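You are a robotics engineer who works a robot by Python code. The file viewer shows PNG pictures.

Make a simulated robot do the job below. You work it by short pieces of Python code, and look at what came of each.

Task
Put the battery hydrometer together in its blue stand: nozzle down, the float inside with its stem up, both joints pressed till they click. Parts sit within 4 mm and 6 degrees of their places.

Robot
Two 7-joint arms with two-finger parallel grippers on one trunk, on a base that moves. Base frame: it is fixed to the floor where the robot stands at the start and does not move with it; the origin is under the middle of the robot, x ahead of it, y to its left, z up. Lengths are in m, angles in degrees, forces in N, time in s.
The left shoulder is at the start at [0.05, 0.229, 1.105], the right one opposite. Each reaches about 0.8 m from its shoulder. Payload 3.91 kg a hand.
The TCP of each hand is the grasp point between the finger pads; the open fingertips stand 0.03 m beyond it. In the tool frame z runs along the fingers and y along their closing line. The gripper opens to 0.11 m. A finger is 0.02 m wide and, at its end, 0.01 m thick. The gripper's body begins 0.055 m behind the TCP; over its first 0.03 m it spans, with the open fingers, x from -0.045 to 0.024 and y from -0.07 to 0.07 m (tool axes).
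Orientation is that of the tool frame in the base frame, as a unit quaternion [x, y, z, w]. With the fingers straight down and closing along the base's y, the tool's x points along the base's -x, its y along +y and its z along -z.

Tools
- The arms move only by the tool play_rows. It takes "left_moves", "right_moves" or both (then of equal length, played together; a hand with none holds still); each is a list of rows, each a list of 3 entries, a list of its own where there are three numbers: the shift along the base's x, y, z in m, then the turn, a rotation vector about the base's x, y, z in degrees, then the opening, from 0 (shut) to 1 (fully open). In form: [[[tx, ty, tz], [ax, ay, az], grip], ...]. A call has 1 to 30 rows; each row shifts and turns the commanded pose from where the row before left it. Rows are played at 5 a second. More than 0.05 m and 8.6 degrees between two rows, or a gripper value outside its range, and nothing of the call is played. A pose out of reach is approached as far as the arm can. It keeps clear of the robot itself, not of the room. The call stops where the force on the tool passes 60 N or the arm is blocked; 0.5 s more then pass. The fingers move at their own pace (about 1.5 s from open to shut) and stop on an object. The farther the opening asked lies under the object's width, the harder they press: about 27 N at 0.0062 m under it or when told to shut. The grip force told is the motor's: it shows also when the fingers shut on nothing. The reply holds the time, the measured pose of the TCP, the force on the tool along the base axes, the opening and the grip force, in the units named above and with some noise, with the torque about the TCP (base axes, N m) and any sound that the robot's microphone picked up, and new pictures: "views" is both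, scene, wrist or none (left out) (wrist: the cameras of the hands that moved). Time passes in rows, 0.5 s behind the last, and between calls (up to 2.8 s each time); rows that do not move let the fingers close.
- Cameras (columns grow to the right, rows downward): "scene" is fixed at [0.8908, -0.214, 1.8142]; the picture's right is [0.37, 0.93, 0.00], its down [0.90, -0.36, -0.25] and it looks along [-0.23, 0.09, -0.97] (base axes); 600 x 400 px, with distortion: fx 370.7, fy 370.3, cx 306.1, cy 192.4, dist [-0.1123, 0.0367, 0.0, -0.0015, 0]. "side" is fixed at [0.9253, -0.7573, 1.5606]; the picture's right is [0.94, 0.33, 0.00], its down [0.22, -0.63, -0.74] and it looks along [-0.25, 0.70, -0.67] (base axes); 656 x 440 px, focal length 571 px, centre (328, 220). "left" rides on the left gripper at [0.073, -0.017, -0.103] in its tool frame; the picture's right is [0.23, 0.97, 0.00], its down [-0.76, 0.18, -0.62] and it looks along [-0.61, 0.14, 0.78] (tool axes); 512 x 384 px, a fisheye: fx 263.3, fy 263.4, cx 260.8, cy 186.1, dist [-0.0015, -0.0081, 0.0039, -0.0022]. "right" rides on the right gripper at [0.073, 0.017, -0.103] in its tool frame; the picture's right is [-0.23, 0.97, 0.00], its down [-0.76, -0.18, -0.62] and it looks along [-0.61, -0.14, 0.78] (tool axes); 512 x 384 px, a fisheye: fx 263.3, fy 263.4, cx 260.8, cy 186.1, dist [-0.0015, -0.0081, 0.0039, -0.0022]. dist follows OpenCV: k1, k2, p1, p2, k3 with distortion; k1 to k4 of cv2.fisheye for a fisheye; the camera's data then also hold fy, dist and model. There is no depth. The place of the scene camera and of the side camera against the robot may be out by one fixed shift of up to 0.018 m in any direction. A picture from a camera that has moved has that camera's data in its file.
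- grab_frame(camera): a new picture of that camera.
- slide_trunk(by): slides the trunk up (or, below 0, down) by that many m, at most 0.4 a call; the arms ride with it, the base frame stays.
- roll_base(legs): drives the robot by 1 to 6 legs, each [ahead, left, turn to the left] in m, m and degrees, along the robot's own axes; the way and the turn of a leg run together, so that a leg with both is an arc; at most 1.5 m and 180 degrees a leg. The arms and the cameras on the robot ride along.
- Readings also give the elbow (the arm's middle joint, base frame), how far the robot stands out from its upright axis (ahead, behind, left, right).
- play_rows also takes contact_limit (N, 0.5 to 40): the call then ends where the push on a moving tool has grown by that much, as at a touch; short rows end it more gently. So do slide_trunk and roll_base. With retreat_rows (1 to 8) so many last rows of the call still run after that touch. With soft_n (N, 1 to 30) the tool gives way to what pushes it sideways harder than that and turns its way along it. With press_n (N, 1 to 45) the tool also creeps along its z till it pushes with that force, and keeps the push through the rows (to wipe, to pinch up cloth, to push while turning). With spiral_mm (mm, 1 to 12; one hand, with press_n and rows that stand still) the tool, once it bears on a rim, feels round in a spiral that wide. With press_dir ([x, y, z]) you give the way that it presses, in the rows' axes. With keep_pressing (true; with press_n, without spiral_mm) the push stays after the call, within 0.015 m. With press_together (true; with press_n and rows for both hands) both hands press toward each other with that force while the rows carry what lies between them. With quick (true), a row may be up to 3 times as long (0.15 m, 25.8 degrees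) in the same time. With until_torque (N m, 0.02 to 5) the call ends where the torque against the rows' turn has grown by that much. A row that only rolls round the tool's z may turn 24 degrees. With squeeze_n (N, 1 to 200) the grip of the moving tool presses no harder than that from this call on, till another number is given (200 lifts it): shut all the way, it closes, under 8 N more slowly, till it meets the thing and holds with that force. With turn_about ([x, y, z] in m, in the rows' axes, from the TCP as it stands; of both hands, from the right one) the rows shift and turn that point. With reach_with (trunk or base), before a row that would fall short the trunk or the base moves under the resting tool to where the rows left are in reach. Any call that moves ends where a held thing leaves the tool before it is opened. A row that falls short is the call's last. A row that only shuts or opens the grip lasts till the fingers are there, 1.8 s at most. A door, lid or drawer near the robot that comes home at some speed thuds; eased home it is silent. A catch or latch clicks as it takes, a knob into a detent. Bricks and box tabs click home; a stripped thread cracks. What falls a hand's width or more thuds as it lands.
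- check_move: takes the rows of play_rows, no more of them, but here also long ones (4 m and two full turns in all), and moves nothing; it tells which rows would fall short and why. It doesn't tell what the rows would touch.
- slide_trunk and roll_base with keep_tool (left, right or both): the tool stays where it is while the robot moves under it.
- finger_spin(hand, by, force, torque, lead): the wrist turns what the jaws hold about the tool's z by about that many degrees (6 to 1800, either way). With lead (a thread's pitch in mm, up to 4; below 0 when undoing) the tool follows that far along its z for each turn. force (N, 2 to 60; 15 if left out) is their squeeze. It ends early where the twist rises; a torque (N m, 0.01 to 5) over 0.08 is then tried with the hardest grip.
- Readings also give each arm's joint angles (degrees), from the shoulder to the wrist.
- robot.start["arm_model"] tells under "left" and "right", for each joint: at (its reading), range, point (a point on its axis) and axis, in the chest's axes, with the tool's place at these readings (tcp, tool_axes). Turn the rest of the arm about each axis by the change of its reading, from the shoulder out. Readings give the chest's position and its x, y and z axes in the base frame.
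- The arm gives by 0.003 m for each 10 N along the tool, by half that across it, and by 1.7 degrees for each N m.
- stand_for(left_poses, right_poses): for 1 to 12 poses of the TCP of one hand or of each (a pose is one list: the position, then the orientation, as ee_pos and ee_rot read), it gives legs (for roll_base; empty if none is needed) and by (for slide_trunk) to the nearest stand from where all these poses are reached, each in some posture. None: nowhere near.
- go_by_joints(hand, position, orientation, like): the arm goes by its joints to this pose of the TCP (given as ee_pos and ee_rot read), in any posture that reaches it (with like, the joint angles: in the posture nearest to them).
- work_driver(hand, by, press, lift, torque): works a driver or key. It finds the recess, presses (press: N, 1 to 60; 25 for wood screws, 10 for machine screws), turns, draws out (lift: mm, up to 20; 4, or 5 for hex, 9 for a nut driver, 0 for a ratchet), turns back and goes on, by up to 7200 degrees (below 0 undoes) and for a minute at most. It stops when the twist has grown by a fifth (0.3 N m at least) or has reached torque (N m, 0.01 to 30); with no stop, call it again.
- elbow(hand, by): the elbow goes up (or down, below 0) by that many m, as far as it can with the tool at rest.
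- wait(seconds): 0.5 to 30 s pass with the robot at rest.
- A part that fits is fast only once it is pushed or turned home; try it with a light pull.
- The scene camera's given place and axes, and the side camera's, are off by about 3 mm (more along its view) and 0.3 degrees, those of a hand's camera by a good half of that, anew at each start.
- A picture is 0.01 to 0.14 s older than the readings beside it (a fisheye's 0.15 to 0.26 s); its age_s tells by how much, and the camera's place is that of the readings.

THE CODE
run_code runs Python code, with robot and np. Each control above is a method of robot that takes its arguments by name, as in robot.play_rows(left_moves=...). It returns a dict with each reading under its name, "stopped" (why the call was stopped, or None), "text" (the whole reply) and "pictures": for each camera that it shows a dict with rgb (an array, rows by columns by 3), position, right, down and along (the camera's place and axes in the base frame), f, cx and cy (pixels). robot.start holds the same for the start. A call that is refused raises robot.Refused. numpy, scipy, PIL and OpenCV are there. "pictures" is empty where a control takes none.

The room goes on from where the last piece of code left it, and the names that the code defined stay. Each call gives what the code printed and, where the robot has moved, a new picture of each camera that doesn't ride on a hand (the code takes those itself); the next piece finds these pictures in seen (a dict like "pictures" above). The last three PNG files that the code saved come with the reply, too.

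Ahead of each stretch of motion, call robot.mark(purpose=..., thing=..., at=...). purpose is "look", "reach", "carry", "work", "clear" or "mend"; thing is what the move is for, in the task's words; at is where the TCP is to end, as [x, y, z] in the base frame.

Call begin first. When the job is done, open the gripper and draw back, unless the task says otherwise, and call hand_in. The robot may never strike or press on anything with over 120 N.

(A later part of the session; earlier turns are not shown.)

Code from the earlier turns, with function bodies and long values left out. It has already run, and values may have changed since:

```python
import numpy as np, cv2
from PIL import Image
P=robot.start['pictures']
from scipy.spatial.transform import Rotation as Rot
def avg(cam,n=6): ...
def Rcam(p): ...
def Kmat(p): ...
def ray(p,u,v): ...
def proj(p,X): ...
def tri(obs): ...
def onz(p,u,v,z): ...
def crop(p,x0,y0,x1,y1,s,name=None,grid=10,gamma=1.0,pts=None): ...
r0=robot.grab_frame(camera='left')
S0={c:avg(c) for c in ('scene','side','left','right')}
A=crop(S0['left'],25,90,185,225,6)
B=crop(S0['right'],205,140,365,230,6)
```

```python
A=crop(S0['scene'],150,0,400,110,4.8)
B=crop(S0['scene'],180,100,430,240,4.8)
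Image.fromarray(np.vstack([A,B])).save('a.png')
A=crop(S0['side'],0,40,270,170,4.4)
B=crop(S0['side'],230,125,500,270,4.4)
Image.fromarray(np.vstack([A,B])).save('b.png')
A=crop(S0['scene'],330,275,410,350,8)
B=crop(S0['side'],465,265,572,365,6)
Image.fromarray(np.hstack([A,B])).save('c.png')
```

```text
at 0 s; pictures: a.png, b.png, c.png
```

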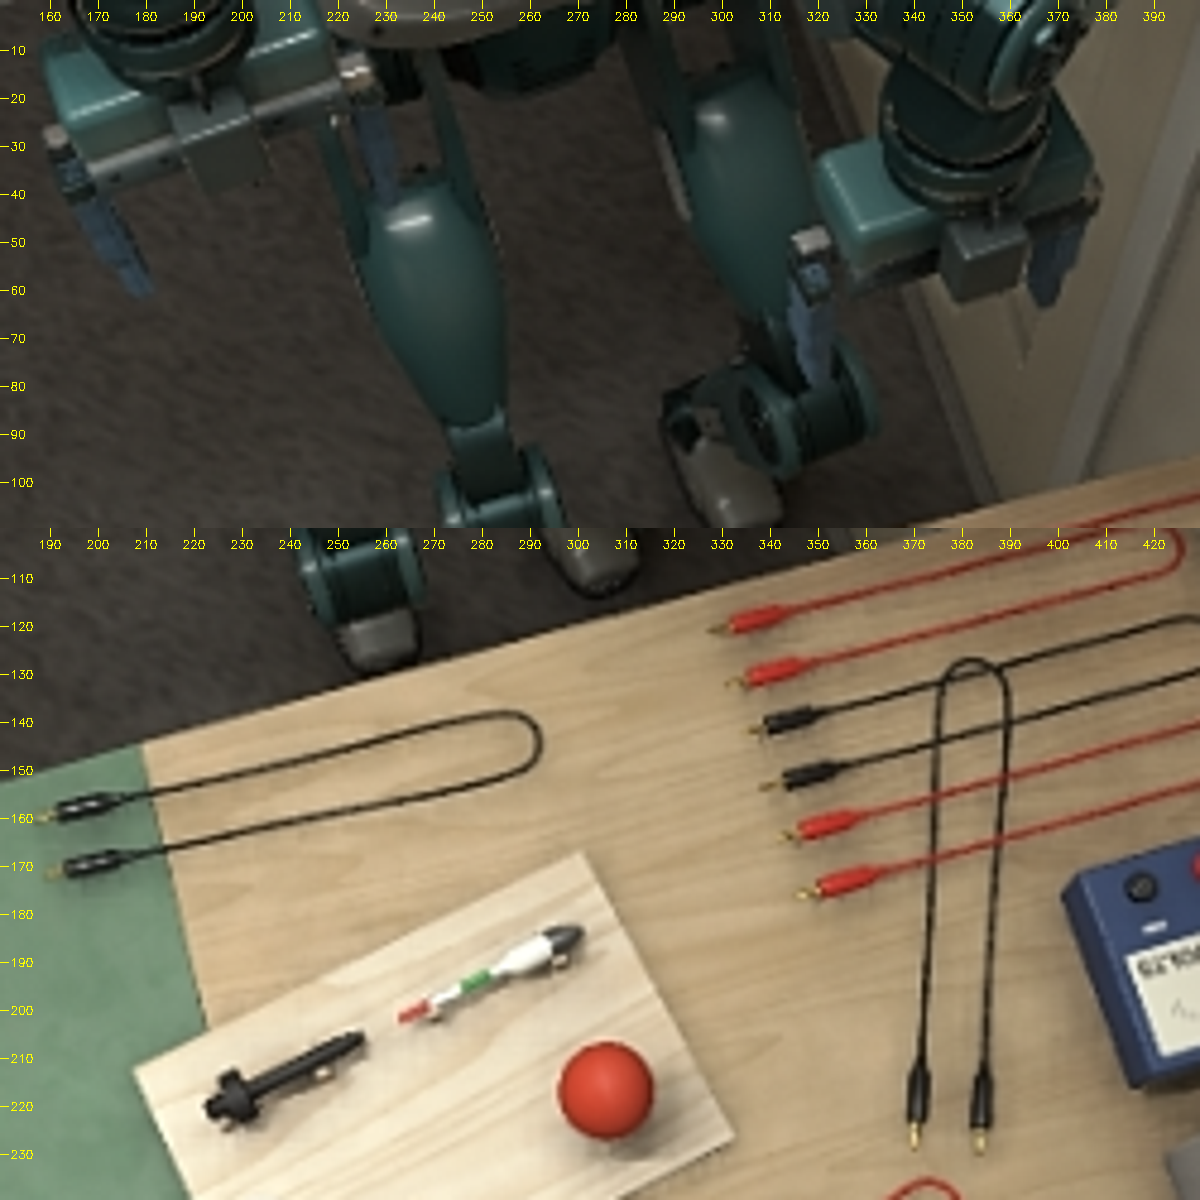

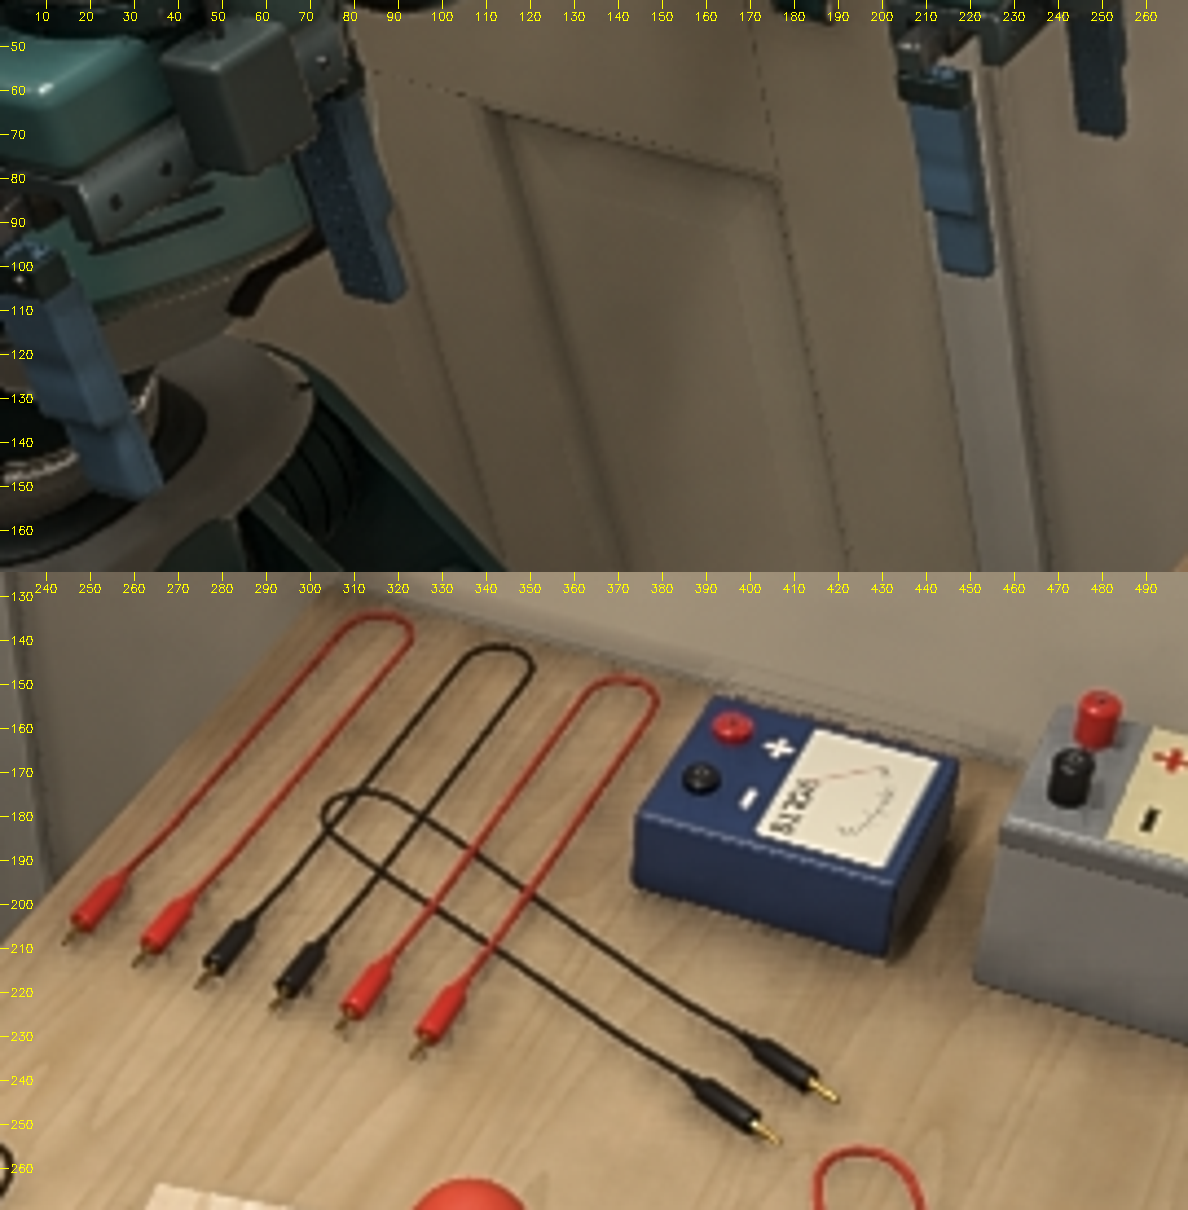

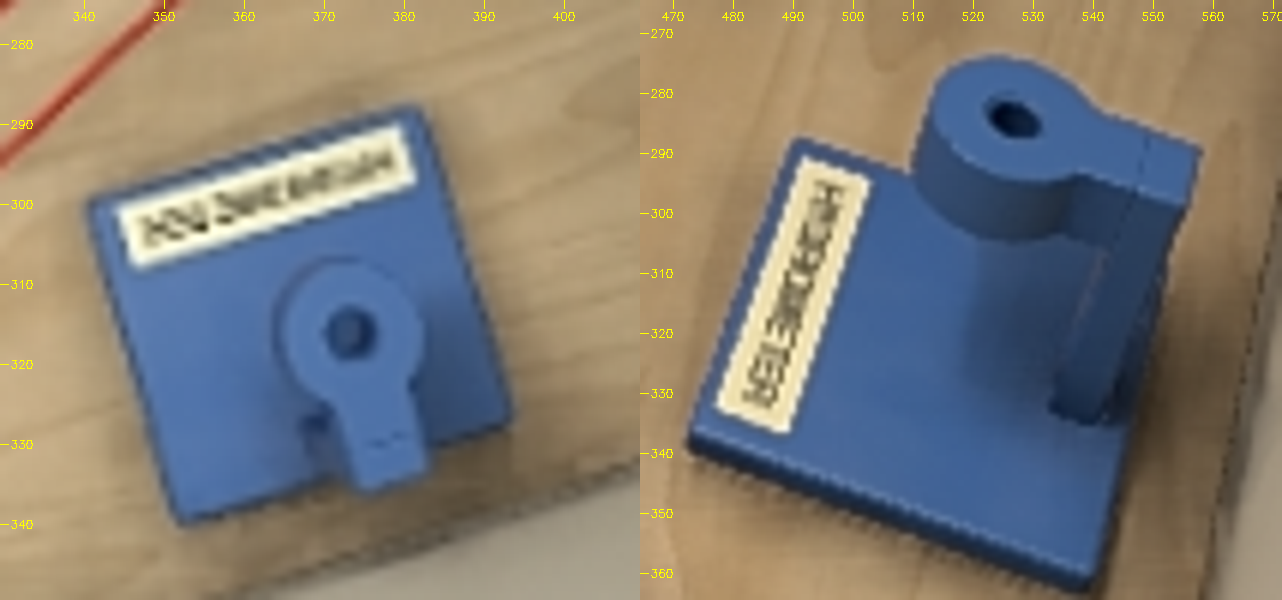

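```python
from scipy.optimize import least_squares
def cv(x0,y0,s,ox=0,oy=0): return lambda X,Y:(x0+(X-ox)/s-.5,y0+(Y-oy)/s-.5)
sc=cv(200,160,9); sd=cv(195,255,6.5); lf=cv(25,90,6); rt=cv(205,140,6,0,810)
sc2=cv(180,100,4.8,0,528); sd2=cv(230,125,4.4,0,572); F=cv(0,0,2.4); sc3=cv(330,275,8); sd3=cv(465,265,6,640,0)
sc4=cv(150,0,4.8); sd4=cv(0,40,4.4)
OB={
'A':dict(scene=sc(68,476),side=sd(40,983),left=lf(67,67),right=rt(62,1087)),
'B':dict(scene=sc(910,65),side=sd(459,57),left=lf(810,59),right=rt(849,872)),
'C':dict(scene=sc(1198,598),side=sd(1139,186),left=lf(853,603)),
'ntip':dict(scene=sc(505,414),side=sd(426,505),left=lf(331,227),right=rt(443,1132)),
'nend':dict(scene=sc(208,553),side=sd(285,846)),
'stem':dict(scene=sc(568,380),side=sd(459,441),left=lf(383,227),right=rt(499,1113)),
'red':dict(scene=sc(596,368),side=sd(470,410),left=lf(407,228),right=rt(524,1109)),
'green':dict(scene=sc(711,309),side=sd(520,288),left=lf(511,232),right=rt(632,1079)),
'ftip':dict(scene=sc(916,216),side=sd(598,102),right=rt(818,1032)),
'bulb':dict(scene=sc(957,514),side=sd(921,158)),
'btop':dict(scene=sc(313,768),side=sd(710,535),left=lf(27,708)),
'p1':dict(scene=sc2(729,625),side=sd2(77,925),left=F(614,132),right=F(979,231)),
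'p2':dict(scene=sc2(747,680),side=sd2(148,947),left=F(595,184),right=F(974,271)),
'p3':dict(scene=sc2(765,725),side=sd2(211,970),left=F(581,229),right=F(971,304)),
'p4':dict(scene=sc2(783,781),side=sd2(285,993),left=F(564,277)),
'p5':dict(scene=sc2(798,831),side=sd2(350,1012),left=F(551,319)),
'p6':dict(scene=sc2(819,889),side=sd2(425,1037),left=F(539,361)),
'p7':dict(scene=sc2(916,1123),side=sd2(752,1124),left=F(509,503)),
'vb':dict(scene=sc2(1140,887),side=sd2(701,774),left=F(721,514)),
'hole':dict(scene=sc3(351,333),side=sd3(1013,117)),
'l1':dict(scene=sc3(116,209),side=sd3(715,409)),
'l2':dict(scene=sc3(135,269),side=sd3(787,434)),
'l3':dict(scene=sc3(417,182),side=sd3(873,179)),
'l4':dict(scene=sc3(400,125),side=sd3(804,154)),
'a1':dict(scene=sc3(361,493),side=sd3(1185,205)),
'a2':dict(scene=sc3(432,472),side=sd3(1201,148)),
}
def adj(p,dt,dr):
    q=dict(p); q['position']=np.array(p['position'])+dt; R=Rot.from_rotvec(dr).as_matrix()
    for k in('right','down','along'): q[k]=R@np.array(p[k])
    return q
names=list(OB); cams=['scene','side','left','right']
X0=np.array([tri([(S0[c],*uv) for c,uv in OB[n].items()])[0] for n in names])
def unpack(x):
    sh=x[:3]; C={}
    for i,c in enumerate(cams):
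        d=x[3+6*i:9+6*i]; C[c]=adj(S0[c],d[:3]+(sh if i<2 else 0),d[3:])
    return C,x[27:].reshape(-1,3)
def res(x):
    C,X=unpack(x); r=list(x[:3]/0.01)
    for i in range(4):
        d=x[3+6*i:9+6*i]; k=1 if i<2 else .55
        r+=list(d[:3]/(0.0025*k))+list(d[3:]/np.radians(.25*k))
    for n,Xi in zip(names,X):
        for c,uv in OB[n].items(): r+=list((proj(C[c],Xi)-uv)/.45)
    return np.array(r)
sol=least_squares(res,np.r_[np.zeros(27),X0.ravel()],loss='soft_l1',x_scale=.001)
C0,X=unpack(sol.x); np.set_printoptions(precision=4,suppress=True,linewidth=150)
print(sol.x[:3]); print(sol.x[3:27].reshape(4,6)*[1000,1000,1000,57.3,57.3,57.3])
PT=dict(zip(names,X))
for n in names: print(n,PT[n],{c:np.round(proj(C0[c],PT[n])-uv,1).tolist() for c,uv in OB[n].items()})
# fingertips overlay
tips=[]
for h in('left','right'):
    p=np.array(robot.start[h+'_ee_pos']);R=Rot.from_quat(robot.start[h+'_ee_rot']).as_matrix()
    for sy in(-1,1):
        for dx in(-.01,.01):
            for dy in(.055,.065): tips.append(p+R@[dx,sy*dy,.03])
A=crop(C0['scene'],150,0,400,110,4.8,pts=proj(C0['scene'],tips))
B=crop(C0['side'],0,40,273,170,4.4,pts=proj(C0['side'],tips))[:,:1200]
Image.fromarray(np.vstack([A,B])).save('a.png')
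```

```text
[0.012  0.0033 0.0034]
[[ 1.5215 -0.2571  0.4589 -0.0584 -0.0996 -0.0791]
 [-0.8675  0.4577 -0.2523 -0.1561  0.0187 -0.1056]
 [ 0.3582 -0.4828 -0.0885  0.     -0.0386  0.133 ]
 [-0.5267  0.4143  0.0277  0.064   0.0439 -0.0015]]
A [ 0.6085 -0.3977  0.7866] {'scene': [-0.1, 0.1], 'side': [0.0, -0.0], 'left': [-0.1, 0.1], 'right': [0.1, -0.3]}
B [ 0.5796 -0.0989  0.7865] {'scene': [-0.1, -0.3], 'side': [-0.1, 0.1], 'left': [0.0, 0.6], 'right': [0.0, -0.2]}
C [ 0.7776 -0.08    0.7857] {'scene': [0.1, 0.3], 'side': [-0.0, -0.1], 'left': [-0.1, -0.2]}
ntip [ 0.6452 -0.2598  0.8083] {'scene': [-0.1, -0.4], 'side': [0.4, 0.0], 'left': [-0.1, -0.0], 'right': [-0.1, -0.1]}
nend [ 0.6549 -0.3598  0.8112] {'scene': [0.1, 0.1], 'side': [-0.1, -0.0]}
stem [ 0.6433 -0.2382  0.8068] {'scene': [-0.0, 0.1], 'side': [-0.2, 0.0], 'left': [0.3, 0.0], 'right': [-0.0, 0.2]}
red [ 0.6425 -0.2287  0.8074] {'scene': [-0.1, -0.2], 'side': [-0.1, 0.1], 'left': [0.1, 0.2], 'right': [0.0, -0.0]}
green [ 0.6382 -0.1883  0.8078] {'scene': [0.0, -0.2], 'side': [-0.4, 0.2], 'left': [0.4, 0.2], 'right': [-0.0, 0.3]}
ftip [ 0.6326 -0.1181  0.8064] {'scene': [-0.3, -0.4], 'side': [0.3, 0.1], 'right': [0.0, -0.0]}
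bulb [ 0.735  -0.1442  0.8488] {'scene': [0.0, 0.0], 'side': [-0.0, -0.0]}
btop [ 0.7533 -0.3337  0.9404] {'scene': [0.2, 0.8], 'side': [-0.0, -0.2], 'left': [-0.2, -0.3]}
p1 [0.4756 0.0436 0.7861] {'scene': [0.2, 0.2], 'side': [0.4, -0.1], 'left': [-0.3, -0.3], 'right': [0.2, -0.1]}
p2 [0.5133 0.0398 0.7856] {'scene': [0.1, -0.2], 'side': [0.1, 0.2], 'left': [-0.1, -0.0], 'right': [0.2, -0.0]}
p3 [0.5464 0.0376 0.7845] {'scene': [-0.0, 0.3], 'side': [0.1, -0.5], 'left': [0.1, -0.2], 'right': [-0.4, 0.1]}
p4 [0.5847 0.0331 0.7843] {'scene': [-0.1, 0.3], 'side': [-0.2, -0.1], 'left': [0.1, 0.1]}
p5 [0.6185 0.0295 0.7859] {'scene': [0.3, 0.2], 'side': [-0.1, -0.1], 'left': [-0.1, -0.1]}
p6 [0.6564 0.0265 0.7846] {'scene': [0.0, -0.0], 'side': [0.1, -0.1], 'left': [-0.1, -0.1]}
p7 [0.8096 0.0215 0.7848] {'scene': [-0.3, -0.1], 'side': [0.2, -0.1], 'left': [0.1, -0.0]}
vb [0.7364 0.1925 0.8324] {'scene': [0.2, -0.1], 'side': [-0.4, 0.8], 'left': [0.1, 0.5]}
hole [ 1.0314 -0.0858  0.8847] {'scene': [0.0, 0.0], 'side': [-0.0, -0.0]}
l1 [ 0.9767 -0.1304  0.791 ] {'scene': [-0.0, -0.0], 'side': [0.0, 0.0]}
l2 [ 0.9968 -0.1321  0.7908] {'scene': [-0.1, -0.2], 'side': [0.1, 0.0]}
l3 [ 1.0078 -0.0327  0.7917] {'scene': [0.1, 0.2], 'side': [-0.1, -0.0]}
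l4 [ 0.9876 -0.0305  0.7927] {'scene': [-0.0, -0.1], 'side': [0.0, 0.0]}
a1 [ 1.0757 -0.1017  0.8846] {'scene': [-0.0, -0.0], 'side': [0.0, 0.0]}
a2 [ 1.0788 -0.0792  0.8833] {'scene': [0.0, 0.0], 'side': [-0.0, -0.0]}
at 0 s; pictures: a.png
```

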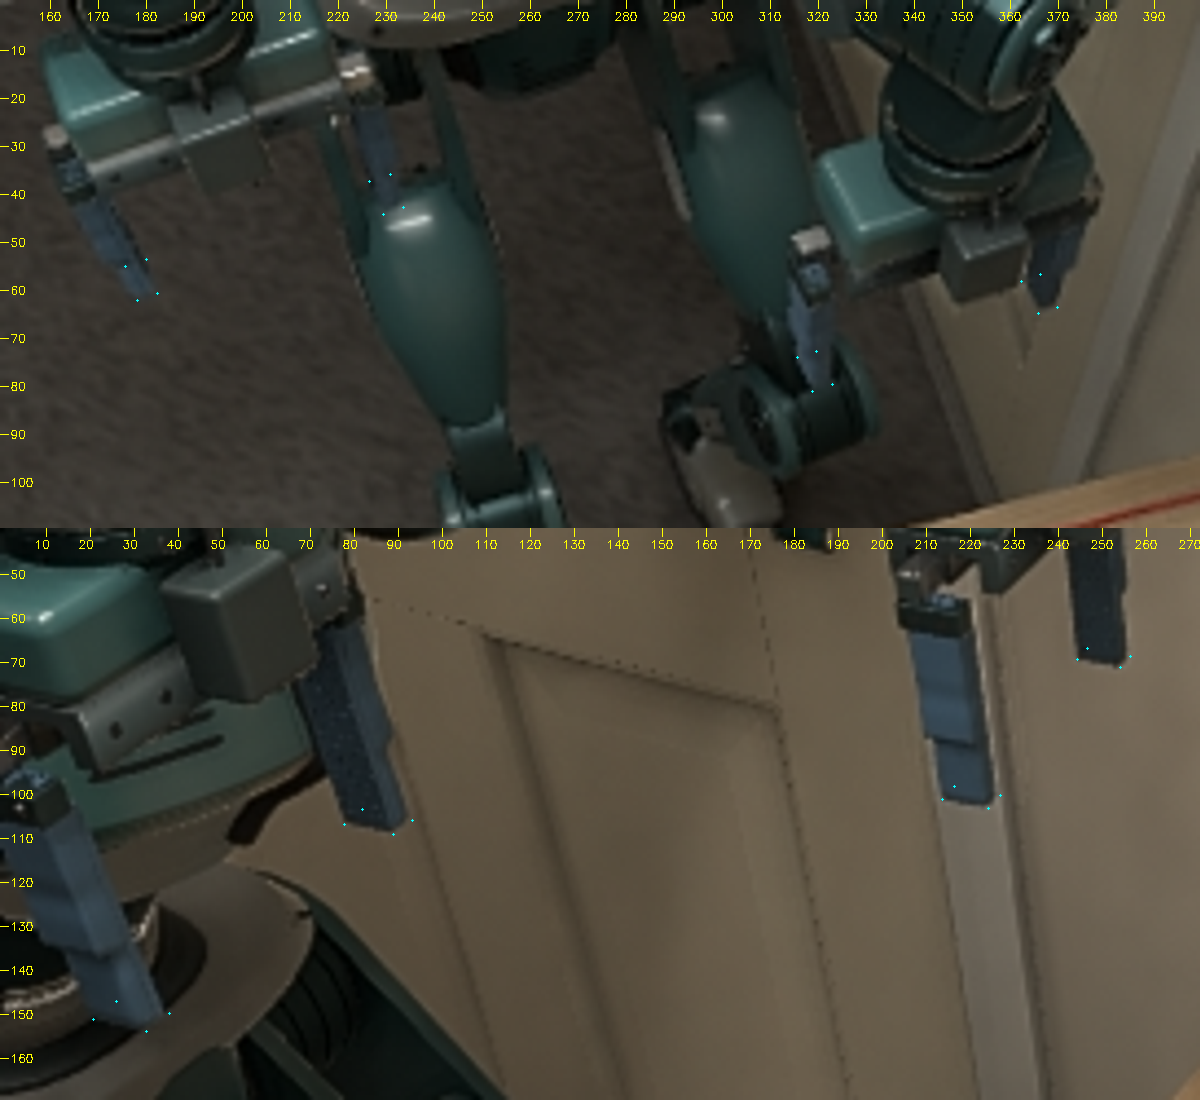

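```python
crop(C0['scene'],0,0,600,400,2.2,'a.png',grid=50,gamma=.7)
crop(C0['side'],0,0,656,440,2,'b.png',grid=50,gamma=.7)
for n,uv in dict(e1=(16,199),e2=(209,145),e3=(424,89),e4=(507,298),e5=(266,378),e6=(400,336)).items(): print(n,onz(C0['scene'],*uv,0.78))
def Rt(yaw,pitch,camup=True):
    # tool z: heading yaw, pitched down by pitch; camera (tool x) on the upper side
    y,p=np.radians([yaw,pitch]); z=np.array([np.cos(y)*np.cos(p),np.sin(y)*np.cos(p),-np.sin(p)])
    x=np.array([np.cos(y)*np.sin(p),np.sin(y)*np.sin(p),np.cos(p)])*(1 if camup else -1)
    return Rot.from_matrix(np.c_[x,np.cross(z,x),z])
H=PT['hole']
for hand in('right','left'):
  for yaw in ((15,30) if hand=='right' else (-10,-25)):
    for pitch in (0,20,45,90):
        poses=[list(H+[0,0,dz])+list(Rt(yaw,pitch).as_quat()) for dz in (0.012,0.12,0.28)]
        r=robot.stand_for(**{hand+'_poses':poses}); print(hand,yaw,pitch,r['text'].replace('\n',' | '))
```

```text
e1 [ 0.3478 -0.9413  0.78  ]
e2 [ 0.4111 -0.3293  0.78  ]
e3 [0.4807 0.3629 0.78  ]
e4 [1.1503 0.2972 0.78  ]
e5 [ 1.0859 -0.397   0.78  ]
e6 [ 1.1214 -0.0259  0.78  ]
right 15 0 legs: [[0.15, -0.075, 0.0], [0.0, 0.0, 60.0]] | by: -0.1
right 15 20 legs: [[0.15, -0.075, 0.0], [0.0, 0.0, 60.0]] | by: 0.0
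right 15 45 legs: [[0.15, -0.075, 0.0], [0.0, 0.0, 60.0]] | by: 0.0
right 15 90 legs: None | by: None
right 30 0 legs: [[0.15, -0.075, 0.0], [0.0, 0.0, 60.0]] | by: -0.1
right 30 20 legs: [[0.15, -0.075, 0.0], [0.0, 0.0, 60.0]] | by: 0.0
right 30 45 legs: [[0.15, -0.075, 0.0], [0.0, 0.0, 60.0]] | by: 0.0
right 30 90 legs: None | by: None
left -10 0 legs: [[0.15, -0.075, 0.0], [0.0, 0.0, -60.0]] | by: -0.1
left -10 20 legs: [[0.15, -0.075, 0.0], [0.0, 0.0, -60.0]] | by: 0.0
left -10 45 legs: [[0.15, -0.15, 0.0], [0.0, 0.0, -60.0]] | by: 0.0
left -10 90 legs: None | by: None
left -25 0 legs: [[0.15, -0.075, 0.0], [0.0, 0.0, -60.0]] | by: -0.1
left -25 20 legs: [[0.15, -0.075, 0.0], [0.0, 0.0, -60.0]] | by: 0.0
left -25 45 legs: [[0.15, -0.075, 0.0], [0.0, 0.0, -60.0]] | by: 0.0
left -25 90 legs: None | by: None
at 0 s; pictures: scene, side, a.png, b.png
```

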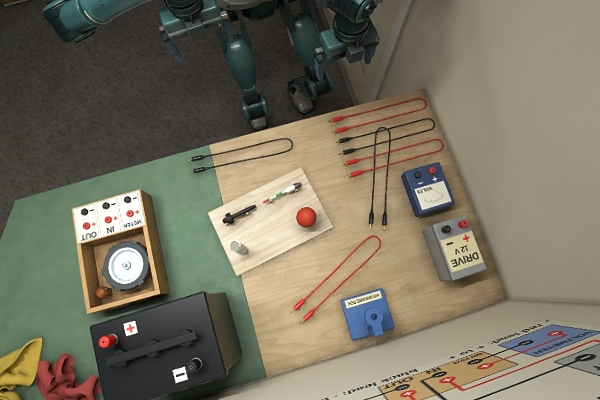

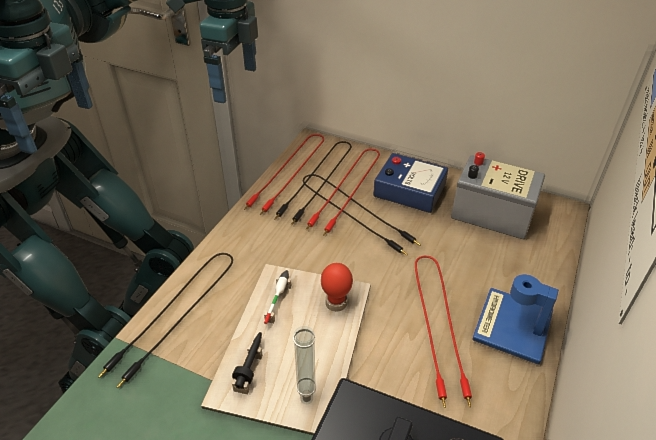

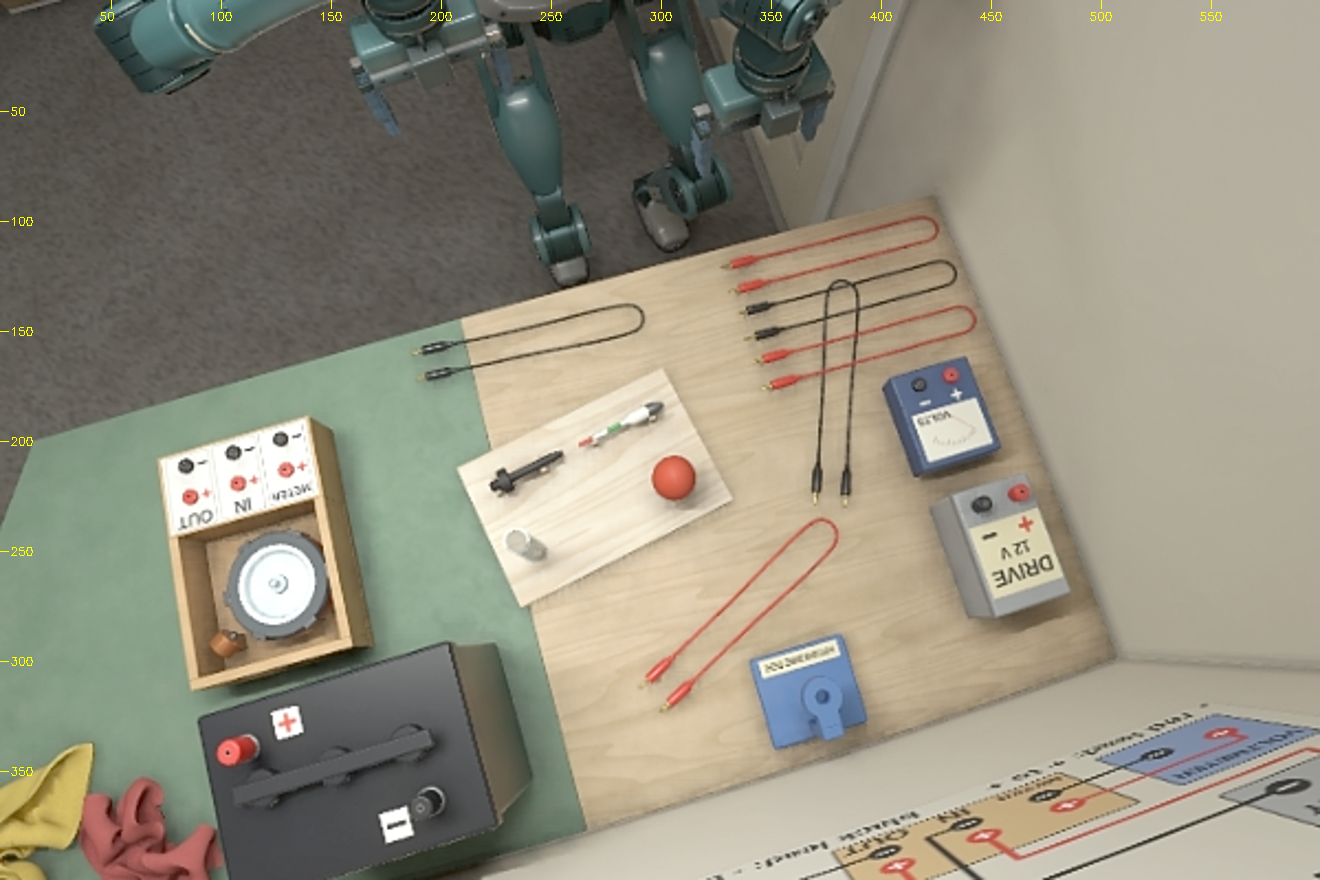

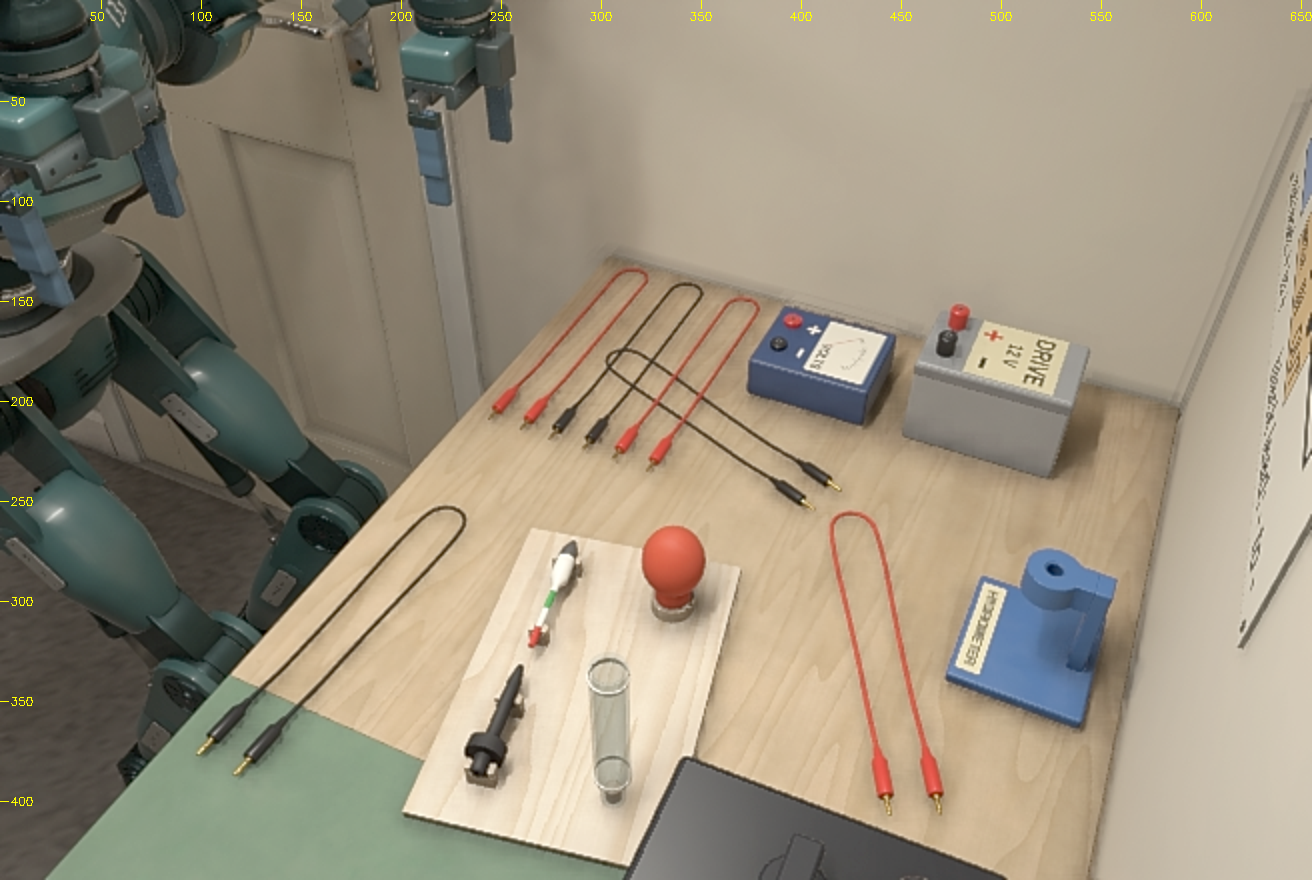

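```python
for n,a,b in [('rknee',(563,232),(193,690)),('lknee',(698,186),(335,525))]:
    print(n,tri([(C0['scene'],a[0]/2.2-.5,a[1]/2.2-.5),(C0['side'],b[0]/2-.5,b[1]/2-.5)]))
print('batt',tri([(C0['scene'],450/2.2-.5,643/2.2-.5),(C0['side'],684/2-.5,758/2-.5)]), onz(C0['scene'],497/2.2,644/2.2,.78), onz(C0['scene'],532/2.2,775/2.2,.78))
print('drive',tri([(C0['scene'],948/2.2-.5,497/2.2-.5),(C0['side'],916/2-.5,358/2-.5)]))
AM=robot.start['arm_model']
def fk(h,q,full=False):
    m=AM[h]; R=np.eye(3); t=np.zeros(3); pts=[];axs=[]
    for i in range(7):
        p=np.array(m['point'][i]); a=np.array(m['axis'][i]); a=a/np.linalg.norm(a)
        pts.append(R@p+t); axs.append(R@a)
        Ri=Rot.from_rotvec(a*np.radians(q[i]-m['at'][i])).as_matrix()
        t=t+R@(p-Ri@p); R=R@Ri
    P=R@np.array(m['tcp'])+t; Q=R@np.array(m['tool_axes']).T
    return (P,Q,np.array(pts),np.array(axs)) if full else (P,Q)
def ik(h,P,Q,q0,it=60):
    q=np.array(q0,float); rg=np.array(AM[h]['range']); 
    for k in range(it):
        p,R,pts,axs=fk(h,q,True)
        e=np.r_[P-p,0.3*Rot.from_matrix(Q@R.T).as_rotvec()]
        if np.linalg.norm(e)<2e-5: break
        J=np.vstack([np.cross(axs,p-pts).T,0.3*axs.T])
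        mid=rg.mean(1); half=(rg[:,1]-rg[:,0])/2; w=1/(1+8*np.abs((q-mid)/half)**8)
        Jw=J*w; dq=w*(Jw.T@np.linalg.solve(Jw@Jw.T+1e-5*np.eye(6),e))
        dq=np.degrees(dq); dq*=min(1,15/np.abs(dq).max()); q=np.clip(q+dq,rg[:,0]+1,rg[:,1]-1)
    return q,np.linalg.norm(e)
nd=PT['ntip']-PT['nend']; nd[2]=0; nd/=np.linalg.norm(nd); nyaw=np.degrees(np.arctan2(nd[1],nd[0])); print(nyaw)
def toRob(st,P,R):
    Z=Rot.from_euler('z',st[2],degrees=True); return Z.inv().apply(np.array(P)-[st[0],st[1],st[3]]),(Z.inv()*R)
def simpath(h,st,keys,q0):
    q=np.array(q0); p,R=fk(h,q); R=Rot.from_matrix(R); Z=Rot.from_euler('z',st[2],degrees=True)
    for name,P,Q in keys:
        P,Q=toRob(st,P,Q); rv=(Q*R.inv()).as_rotvec(); n=int(max(np.linalg.norm(P-p)/.04,np.degrees(np.linalg.norm(rv))/8))+1; worst=0;m6=999
        for i in range(1,n+1):
            q,e=ik(h,p+(P-p)*i/n,(Rot.from_rotvec(rv*i/n)*R).as_matrix(),q,25); worst=max(worst,e); m6=min(m6,abs(q[5]))
        p,R=P,Q; el=Z.apply(fk(h,q,True)[2][3])+[st[0],st[1],st[3]]
        print('  %-8s turn %3d err %.3f min6 %3d'%(name,np.degrees(np.linalg.norm(rv)),worst,m6),np.round(q).astype(int),'elbow',np.round(el,2))
    return q
NP=np.array([0.654,-0.35,0.815]); BP=np.array([0.7533,-0.3337,0.90]); FP=np.array([.643,-.24,.82]); UP=PT['bulb']
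def keys(al,cu,yawS,yawB,pb):
    pick=Rt(nyaw,90-al,not cu); pl=Rt(yawS,al,cu)
    return [('nozzle',NP,pick),('stand',H+[0,0,.11],pl),('in',H+[0,0,.015],pl),('barrel',BP,Rt(yawB,pb,cu)),('on',H+[0,0,.13],Rt(yawS,pb,cu)),('float',FP,pick),('over',H+[0,0,.30],pl),('bulb',UP,Rt(yawB+20,pb,cu)),('top',H+[0,0,.22],Rt(yawS,pb,cu))]
for cu in(True,False):
  for al in(0,20):
    print('left camup',cu,'al',al); simpath('left',(0.14,-0.12,-50,1.106),keys(al,cu,-15,-40,30),AM['left']['at'])
```

```text
rknee (array([ 0.0941, -0.1322,  0.3462]), [np.float64(7.0), np.float64(7.0)])
lknee (array([0.1307, 0.1492, 0.3886]), [np.float64(1.6), np.float64(1.6)])
batt (array([ 0.8339, -0.4184,  1.0089]), [np.float64(0.6), np.float64(0.6)]) [ 0.839  -0.4212  0.78  ] [ 1.0014 -0.4338  0.78  ]
drive (array([0.8825, 0.141 , 0.8888]), [np.float64(0.3), np.float64(0.3)])
95.50763770022985
left camup True al 0
  nozzle   turn 145 err 0.000 min6  94 [  59   42  -62   88 -113   95    5] elbow [ 0.63 -0.05  0.99]
  stand    turn 108 err 0.000 min6  22 [  22   40   25   73 -163   22    7] elbow [0.57 0.04 0.9 ]
  in       turn   0 err 0.000 min6   7 [  19   37   24   63 -163    7    6] elbow [0.56 0.04 0.88]
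  barrel   turn  38 err 0.049 min6  15 [  60   66  -75  113 -163   57   79] elbow [0.64 0.07 1.04]
  on       turn  25 err 0.000 min6  40 [  75   80  -71   69 -126   40   38] elbow [0.63 0.13 1.09]
  float    turn  89 err 0.000 min6  43 [  68   65  -81  109 -102   83   10] elbow [0.65 0.06 1.05]
  over     turn 108 err 0.000 min6  30 [  79   83  -62   75 -157   31   57] elbow [0.62 0.14 1.1 ]
  bulb     turn  30 err 0.122 min6  34 [ 109   89 -146  132 -163   68  110] elbow [0.6  0.17 1.1 ]
  top      turn   4 err 0.080 min6  38 [ 143   73 -145   66 -106   39   36] elbow [0.62 0.12 1.18]
left camup True al 20
  nozzle   turn 146 err 0.000 min6 101 [ 76  32 -88  70 -98 101   4] elbow [ 0.63 -0.12  1.04]
  stand    turn 108 err 0.000 min6  30 [  50   81  -51   73 -148   30   58] elbow [0.62 0.14 1.07]
  in       turn   0 err 0.000 min6  25 [  24   69  -24   67 -163   25   59] elbow [0.61 0.12 1.  ]
  barrel   turn  26 err 0.015 min6  30 [  61   66  -76  113 -163   57   79] elbow [0.64 0.07 1.04]
  on       turn  25 err 0.000 min6  40 [  76   80  -72   69 -126   40   38] elbow [0.63 0.13 1.09]
  float    turn 101 err 0.000 min6  45 [ 77  53 -91  97 -96  99  10] elbow [ 0.65 -0.01  1.06]
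  over     turn 108 err 0.000 min6  52 [  90   76  -60   67 -130   52   26] elbow [0.63 0.11 1.12]
  bulb     turn  11 err 0.122 min6  49 [ 108   89 -145  132 -163   68  109] elbow [0.6  0.17 1.1 ]
  top      turn   4 err 0.080 min6  38 [ 143   73 -145   66 -106   39   36] elbow [0.62 0.12 1.18]
left camup False al 0
  nozzle   turn  34 err 0.000 min6  79 [  79   45  -93   88  -97   80 -171] elbow [ 0.65 -0.05  1.06]
  stand    turn 108 err 0.006 min6  21 [  22   41   24   73 -163   22 -171] elbow [0.57 0.05 0.9 ]
  in       turn   0 err 0.014 min6   6 [  19   37   23   63 -163    7 -171] elbow [0.56 0.04 0.88]
  barrel   turn  38 err 0.048 min6  14 [  60   66  -75  113 -163   57 -102] elbow [0.64 0.07 1.04]
  on       turn  24 err 0.000 min6  39 [  78   80  -75   69 -126   40 -141] elbow [0.63 0.13 1.1 ]
  float    turn  89 err 0.000 min6  42 [  80   65  -96  109  -99   77 -169] elbow [0.65 0.05 1.08]
  over     turn 108 err 0.000 min6  29 [  98   83  -85   75 -158   30 -118] elbow [0.62 0.14 1.12]
  bulb     turn  30 err 0.122 min6  33 [ 109   89 -146  132 -163   68  -70] elbow [0.6  0.17 1.1 ]
  top      turn   4 err 0.080 min6  38 [ 143   73 -145   66 -106   39 -144] elbow [0.62 0.12 1.18]
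left camup False al 20
  nozzle   turn  39 err 0.025 min6  95 [  83   32  -99   70  -90   96 -171] elbow [ 0.63 -0.12  1.07]
  stand    turn 108 err 0.004 min6  29 [  55   81  -58   73 -148   30 -121] elbow [0.62 0.14 1.08]
  in       turn   0 err 0.000 min6  25 [  24   69  -24   67 -163   25 -121] elbow [0.61 0.12 1.  ]
  barrel   turn  26 err 0.015 min6  30 [  60   66  -76  113 -163   57 -101] elbow [0.64 0.07 1.04]
  on       turn  24 err 0.000 min6  39 [  79   80  -76   69 -126   40 -141] elbow [0.63 0.13 1.1 ]
  float    turn 101 err 0.000 min6  44 [  86   52 -104   97  -91   93 -169] elbow [ 0.66 -0.02  1.09]
  over     turn 108 err 0.000 min6  50 [  99   77  -72   67 -128   50 -153] elbow [0.63 0.11 1.13]
  bulb     turn  11 err 0.122 min6  49 [ 108   89 -145  132 -163   68  -71] elbow [0.6  0.17 1.1 ]
  top      turn   4 err 0.080 min6  38 [ 143   73 -145   66 -106   39 -144] elbow [0.62 0.12 1.18]
at 0 s; pictures: none, as the robot has not moved
```

```python
def legrows(p,R,P,Q,g,n):
    rv=np.degrees((Q*R.inv()).as_rotvec())
    return [[list((np.array(P)-p)/n),list(rv/n),g] for i in range(n)]
def chk(st,ks):
    p=np.array(robot.start['left_ee_pos']);R=Rot.from_quat(robot.start['left_ee_rot']);rows=[]
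    for name,P,Q in ks:
        P,Q=toRob(st,P,Q); P=P+[0,0,1.1059]; rows+=legrows(p,R,P,Q,.5,1); p,R=P,Q
    return robot.check_move(left_moves=rows)['text']
def keys2(al,yawS,yawB,pb,yawU,pu):
    pick=Rt(nyaw,90-al,False); pl=Rt(yawS,al,True)
    return [('nozzle',NP,pick),('stand',H+[0,0,.11],pl),('in',H+[0,0,.015],pl),('barrel',BP,Rt(yawB,pb)),('on',H+[0,0,.13],Rt(yawS,pb)),('float',FP,pick),('over',H+[0,0,.30],pl),('bulb',UP,Rt(yawU,pu)),('top',H+[0,0,.22],Rt(yawS,pu))]
for st in [(0.14,-0.16,-55,1.106),(0.14,-0.20,-50,1.106)]:
  for a in [(25,-15,-55,35,-50,45),(30,-25,-70,30,-70,35)]:
    ks=keys2(*a); print(st,a); simpath('left',st,ks,AM['left']['at'])
    print(chk(st,ks[:5])); print(chk(st,ks[5:]))
for n,uv,z in [('ltoe',(305,113),.02),('rtoe',(258,128),.02)]: print(n,onz(C0['scene'],*uv,z))
A=crop(C0['scene'],200,0,350,140,5,gamma=.6); B=crop(C0['side'],0,100,210,400,700/300,gamma=.6,grid=20)
Image.fromarray(np.hstack([A,B])).save('a.png')
```

```text
(0.14, -0.16, -55, 1.106) (25, -15, -55, 35, -50, 45)
  nozzle   turn 151 err 0.000 min6 101 [ 78  45 -93  82 -93 102   8] elbow [ 0.66 -0.14  1.06]
  stand    turn 108 err 0.000 min6  24 [  58   95  -68   74 -131   25   51] elbow [0.61 0.11 1.12]
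  in       turn   0 err 0.000 min6  16 [  60   90  -85   69 -162   16   88] elbow [0.62 0.09 1.1 ]
  barrel   turn  41 err 0.000 min6  18 [  32   86  -49  118 -148   36   61] elbow [0.63 0.08 1.08]
  on       turn  40 err 0.000 min6  24 [  10   97  -17   69 -106   35   31] elbow [0.62 0.1  1.14]
  float    turn 101 err 0.000 min6  35 [-57 137  19 105 -68  66   6] elbow [ 0.64 -0.12  1.21]
  over     turn 108 err 0.000 min6  46 [   5  101   11   66 -108   46   23] elbow [0.61 0.09 1.17]
  bulb     turn  40 err 0.000 min6  66 [ -20   21   50  125 -130   80  -19] elbow [0.41 0.07 0.83]
  top      turn  35 err 0.000 min6  78 [  67   73  -18   54 -133   78    4] elbow [0.65 0.02 1.09]
every row is in reach
every row is in reach
(0.14, -0.16, -55, 1.106) (30, -25, -70, 30, -70, 35)
  nozzle   turn 151 err 0.000 min6 103 [  81   42 -100   78  -89  103    7] elbow [ 0.65 -0.16  1.07]
  stand    turn 104 err 0.000 min6  25 [ 64  94 -70  68 -93  25   8] elbow [0.61 0.11 1.11]
  in       turn   0 err 0.000 min6   9 [ 56  90 -79  63 -87   9   9] elbow [0.62 0.09 1.1 ]
  barrel   turn  45 err 0.000 min6   7 [  68   90  -90  112 -133   13   38] elbow [0.62 0.09 1.1 ]
  on       turn  45 err 0.000 min6  13 [ 72  94 -73  68 -95  30   7] elbow [0.61 0.11 1.11]
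  float    turn 104 err 0.000 min6  35 [ 73  62 -91 102 -95 106  11] elbow [ 0.66 -0.04  1.06]
  over     turn 104 err 0.000 min6  64 [  89   82  -47   56 -113   64   -4] elbow [0.64 0.06 1.12]
  bulb     turn  45 err 0.000 min6  17 [  91  120 -120  114  -49   17  -63] elbow [0.5  0.2  1.09]
  top      turn  45 err 0.000 min6  18 [  78   88  -54   61 -103   56    0] elbow [0.63 0.08 1.11]
every row is in reach
every row is in reach
(0.14, -0.2, -50, 1.106) (25, -15, -55, 35, -50, 45)
  nozzle   turn 146 err 0.000 min6 102 [ 78  44 -94  85 -95 102   7] elbow [ 0.65 -0.14  1.06]
  stand    turn 108 err 0.000 min6  24 [  56   90  -62   71 -124   24   40] elbow [0.6  0.09 1.1 ]
  in       turn   0 err 0.000 min6  13 [  42   85  -62   65 -149   14   69] elbow [0.61 0.08 1.08]
  barrel   turn  41 err 0.000 min6  15 [ -45  100   21  118 -155   27   75] elbow [0.62 0.06 1.13]
  on       turn  40 err 0.000 min6   0 [ -34  130  -30   65 -143  -10  119] elbow [ 0.61 -0.03  1.26]
  float    turn 101 err 0.303 min6  11 [ -57  146  -17  104 -163  -41  139] elbow [ 0.63 -0.15  1.23]
  over     turn 108 err 0.280 min6  15 [ -19  139  -35   62 -162  -16  139] elbow [ 0.57 -0.02  1.31]
  bulb     turn  40 err 0.000 min6   0 [  41  113  -83  122 -163   10   76] elbow [0.53 0.15 1.18]
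  top      turn  35 err 0.000 min6   1 [ -36  139  -39   49 -161  -37  149] elbow [ 0.6  -0.07  1.28]
every row is in reach
every row is in reach
(0.14, -0.2, -50, 1.106) (30, -25, -70, 30, -70, 35)
  nozzle   turn 146 err 0.000 min6 103 [  82   41 -100   81  -91  103    6] elbow [ 0.65 -0.16  1.07]
  stand    turn 104 err 0.000 min6  27 [ 61  89 -63  63 -88  28  -2] elbow [0.6  0.09 1.1 ]
  in       turn   0 err 0.000 min6  12 [ 51  85 -70  59 -73  13 -11] elbow [0.61 0.07 1.08]
  barrel   turn  44 err 0.000 min6   6 [  52   88  -73  111 -117   12   20] elbow [0.6  0.09 1.09]
  on       turn  44 err 0.000 min6  11 [ 61  89 -60  63 -90  31  -1] elbow [0.6  0.09 1.1 ]
  float    turn 104 err 0.000 min6  36 [ 71  62 -88 104 -98 107   9] elbow [ 0.65 -0.04  1.05]
  over     turn 104 err 0.000 min6  67 [  84   74  -33   51 -118   67  -10] elbow [0.64 0.03 1.11]
  bulb     turn  45 err 0.000 min6  19 [  85  115 -116  111  -33   19  -79] elbow [0.49 0.18 1.11]
  top      turn  45 err 0.000 min6  19 [  66   79  -31   56 -109   61   -7] elbow [0.62 0.05 1.09]
every row is in reach
every row is in reach
ltoe [0.068  0.1169 0.02  ]
rtoe [ 0.0564 -0.1451  0.02  ]
at 0 s; pictures: scene, side, a.png
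```

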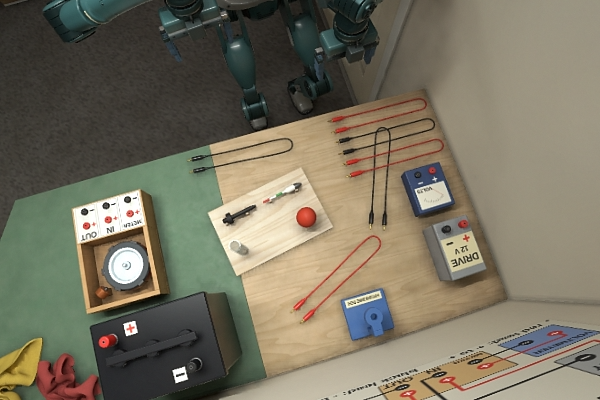

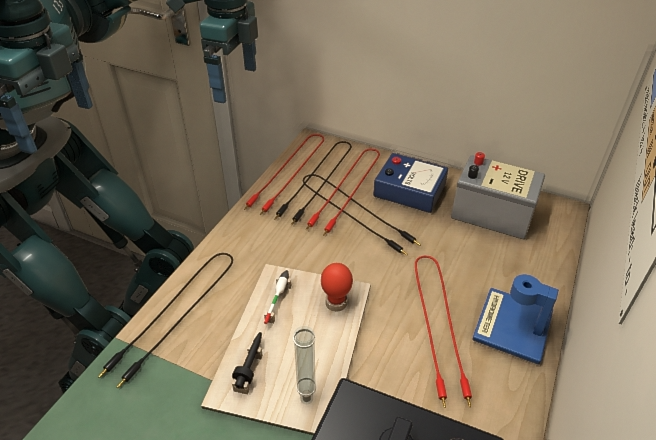

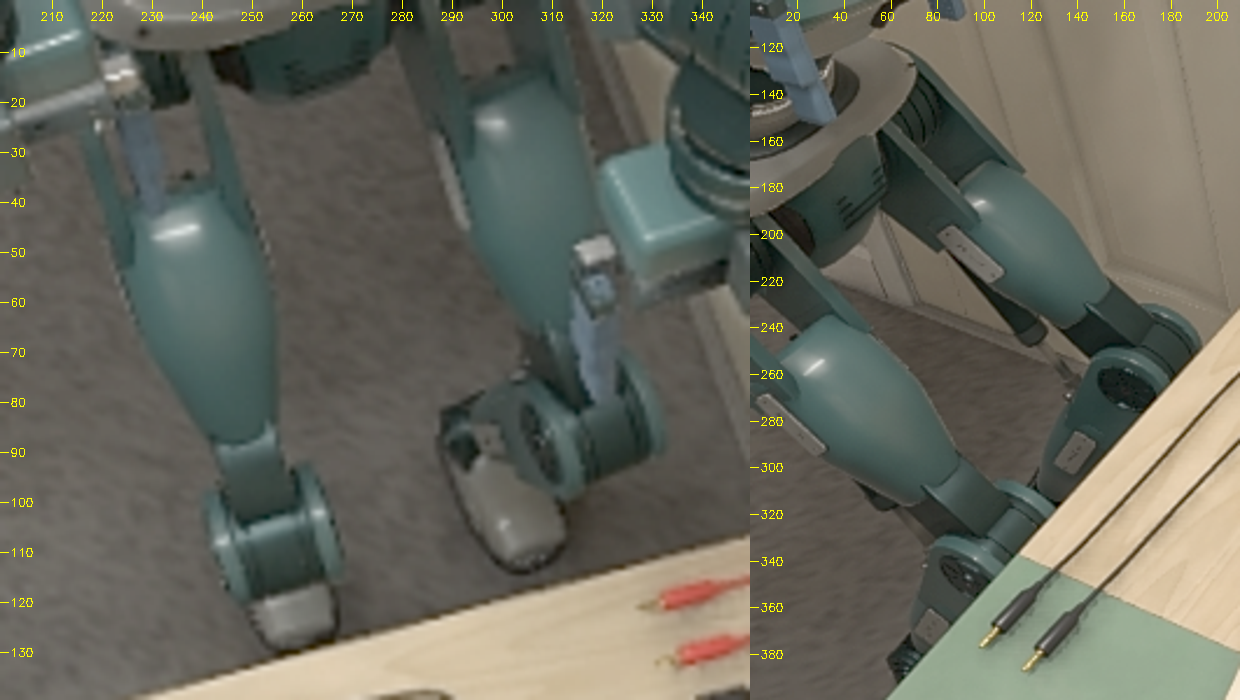

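```python
th=np.radians(-55); tgt=np.array([0.135,-0.16])
c,s=np.cos(-th/2),np.sin(-th/2); leg=(th/2)/np.sin(th/2)*np.array([[c,-s],[s,c]])@tgt; print(leg)
print('box',[onz(C0['scene'],u/2.2,v/2.2,z) for u,v,z in[(333,432,.78),(372,645,.78),(312,418,.86),(352,648,.86)]])
robot.mark(purpose='reach',thing='nozzle',at=[0.654,-0.355,0.82])
r=robot.roll_base(legs=[[float(leg[0]),float(leg[1]),-55.0]]); print(r['text'])
```

```text
[ 0.2013 -0.0827]
box [array([ 0.4996, -0.5383,  0.78  ]), array([ 0.7835, -0.5697,  0.78  ]), array([ 0.5035, -0.5332,  0.86  ]), array([ 0.7877, -0.5654,  0.86  ])]
clock: 2.9
left_ee_pos: [0.454, -0.519, 1.0925]
left_ee_rot: [0.459, 0.889, 0.001, 0.0]
left_ft_force: [-0.8, 1.2, 0.0]
left_ft_torque: [-0.05, 0.0, 0.01]
left_gripper_width: 0.1099
left_gripper_force: 0.1
left_joint angles: [108.0, 17.7, -83.3, 79.2, -75.0, 104.8, -115.5]
left_elbow: [0.5798, -0.2576, 1.2006]
right_ee_pos: [0.1459, -0.5768, 1.1479]
right_ee_rot: [0.459, 0.888, 0.0, 0.0]
right_ft_force: [1.0, 0.4, 0.5]
right_ft_torque: [-0.03, 0.01, -0.01]
right_gripper_width: 0.11
right_gripper_force: 0.1
right_joint angles: [117.9, 54.3, -77.3, 111.5, -59.4, 115.2, -113.9]
right_elbow: [-0.1203, -0.6126, 1.1992]
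trunk travel left (down, up): [-0.325, 0.178]
robot x, y, heading: [0.1385, -0.1597, -54.7]
stands out: [0.523, 0.295, 0.369, 0.535]
chest position: [0.1345, -0.1603, 1.1059]
chest axes: [[0.5793, -0.8151, 0.0004], [0.8151, 0.5793, -0.0003], [0.0, 0.0005, 1.0]]
at 3 s; pictures: scene, side
```

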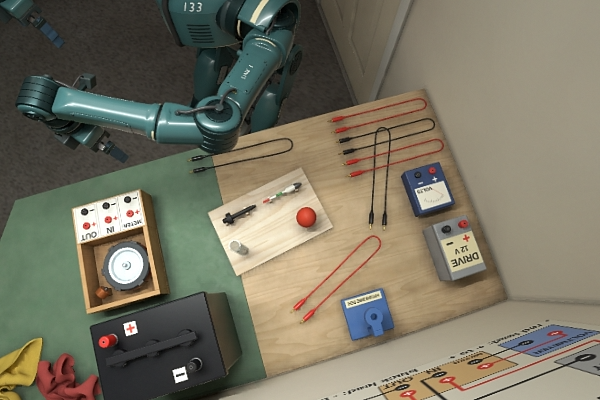

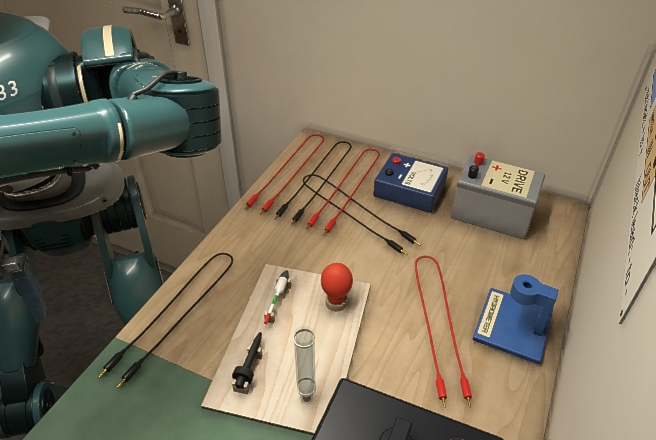

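```python
def rings(o,a,prof,n=40):
    a=np.array(a,float);a/=np.linalg.norm(a); e=np.cross(a,[0,0,1.]) if abs(a[2])<.9 else np.cross(a,[1.,0,0]); e/=np.linalg.norm(e); f=np.cross(a,e)
    t=np.linspace(0,2*np.pi,n,endpoint=False)
    return np.vstack([np.array(o)+a*s+r*(np.outer(np.cos(t),e)+np.outer(np.sin(t),f)) for s,r in prof])
NT=PT['ntip'].copy(); NT[2]=0.808
na=-nd
nprof=[(0,.0025),(.018,.0058),(.072,.0058),(.072,.0155),(.085,.0155),(.085,.006),(.103,.006)]
pts=rings(NT,na,nprof)
A=crop(C0['scene'],215,195,265,235,14,pts=proj(C0['scene'],pts),gamma=.6)
B=crop(C0['side'],222,326,272,396,8,pts=proj(C0['side'],pts),gamma=.6)
A2=crop(C0['left'],38,110,88,150,14,pts=proj(C0['left'],pts),gamma=.6)
B2=crop(C0['side'],222,326,272,396,8,gamma=.5)
Image.fromarray(np.vstack([np.hstack([A,B]),np.hstack([A2,B2])])).save('a.png')
A=crop(C0['side'],285,320,325,410,11,gamma=1.3); B=crop(C0['side'],312,255,360,321,15,gamma=.7)
Image.fromarray(np.hstack([A,B])).save('b.png')
```

```text
at 3 s; pictures: a.png, b.png
```

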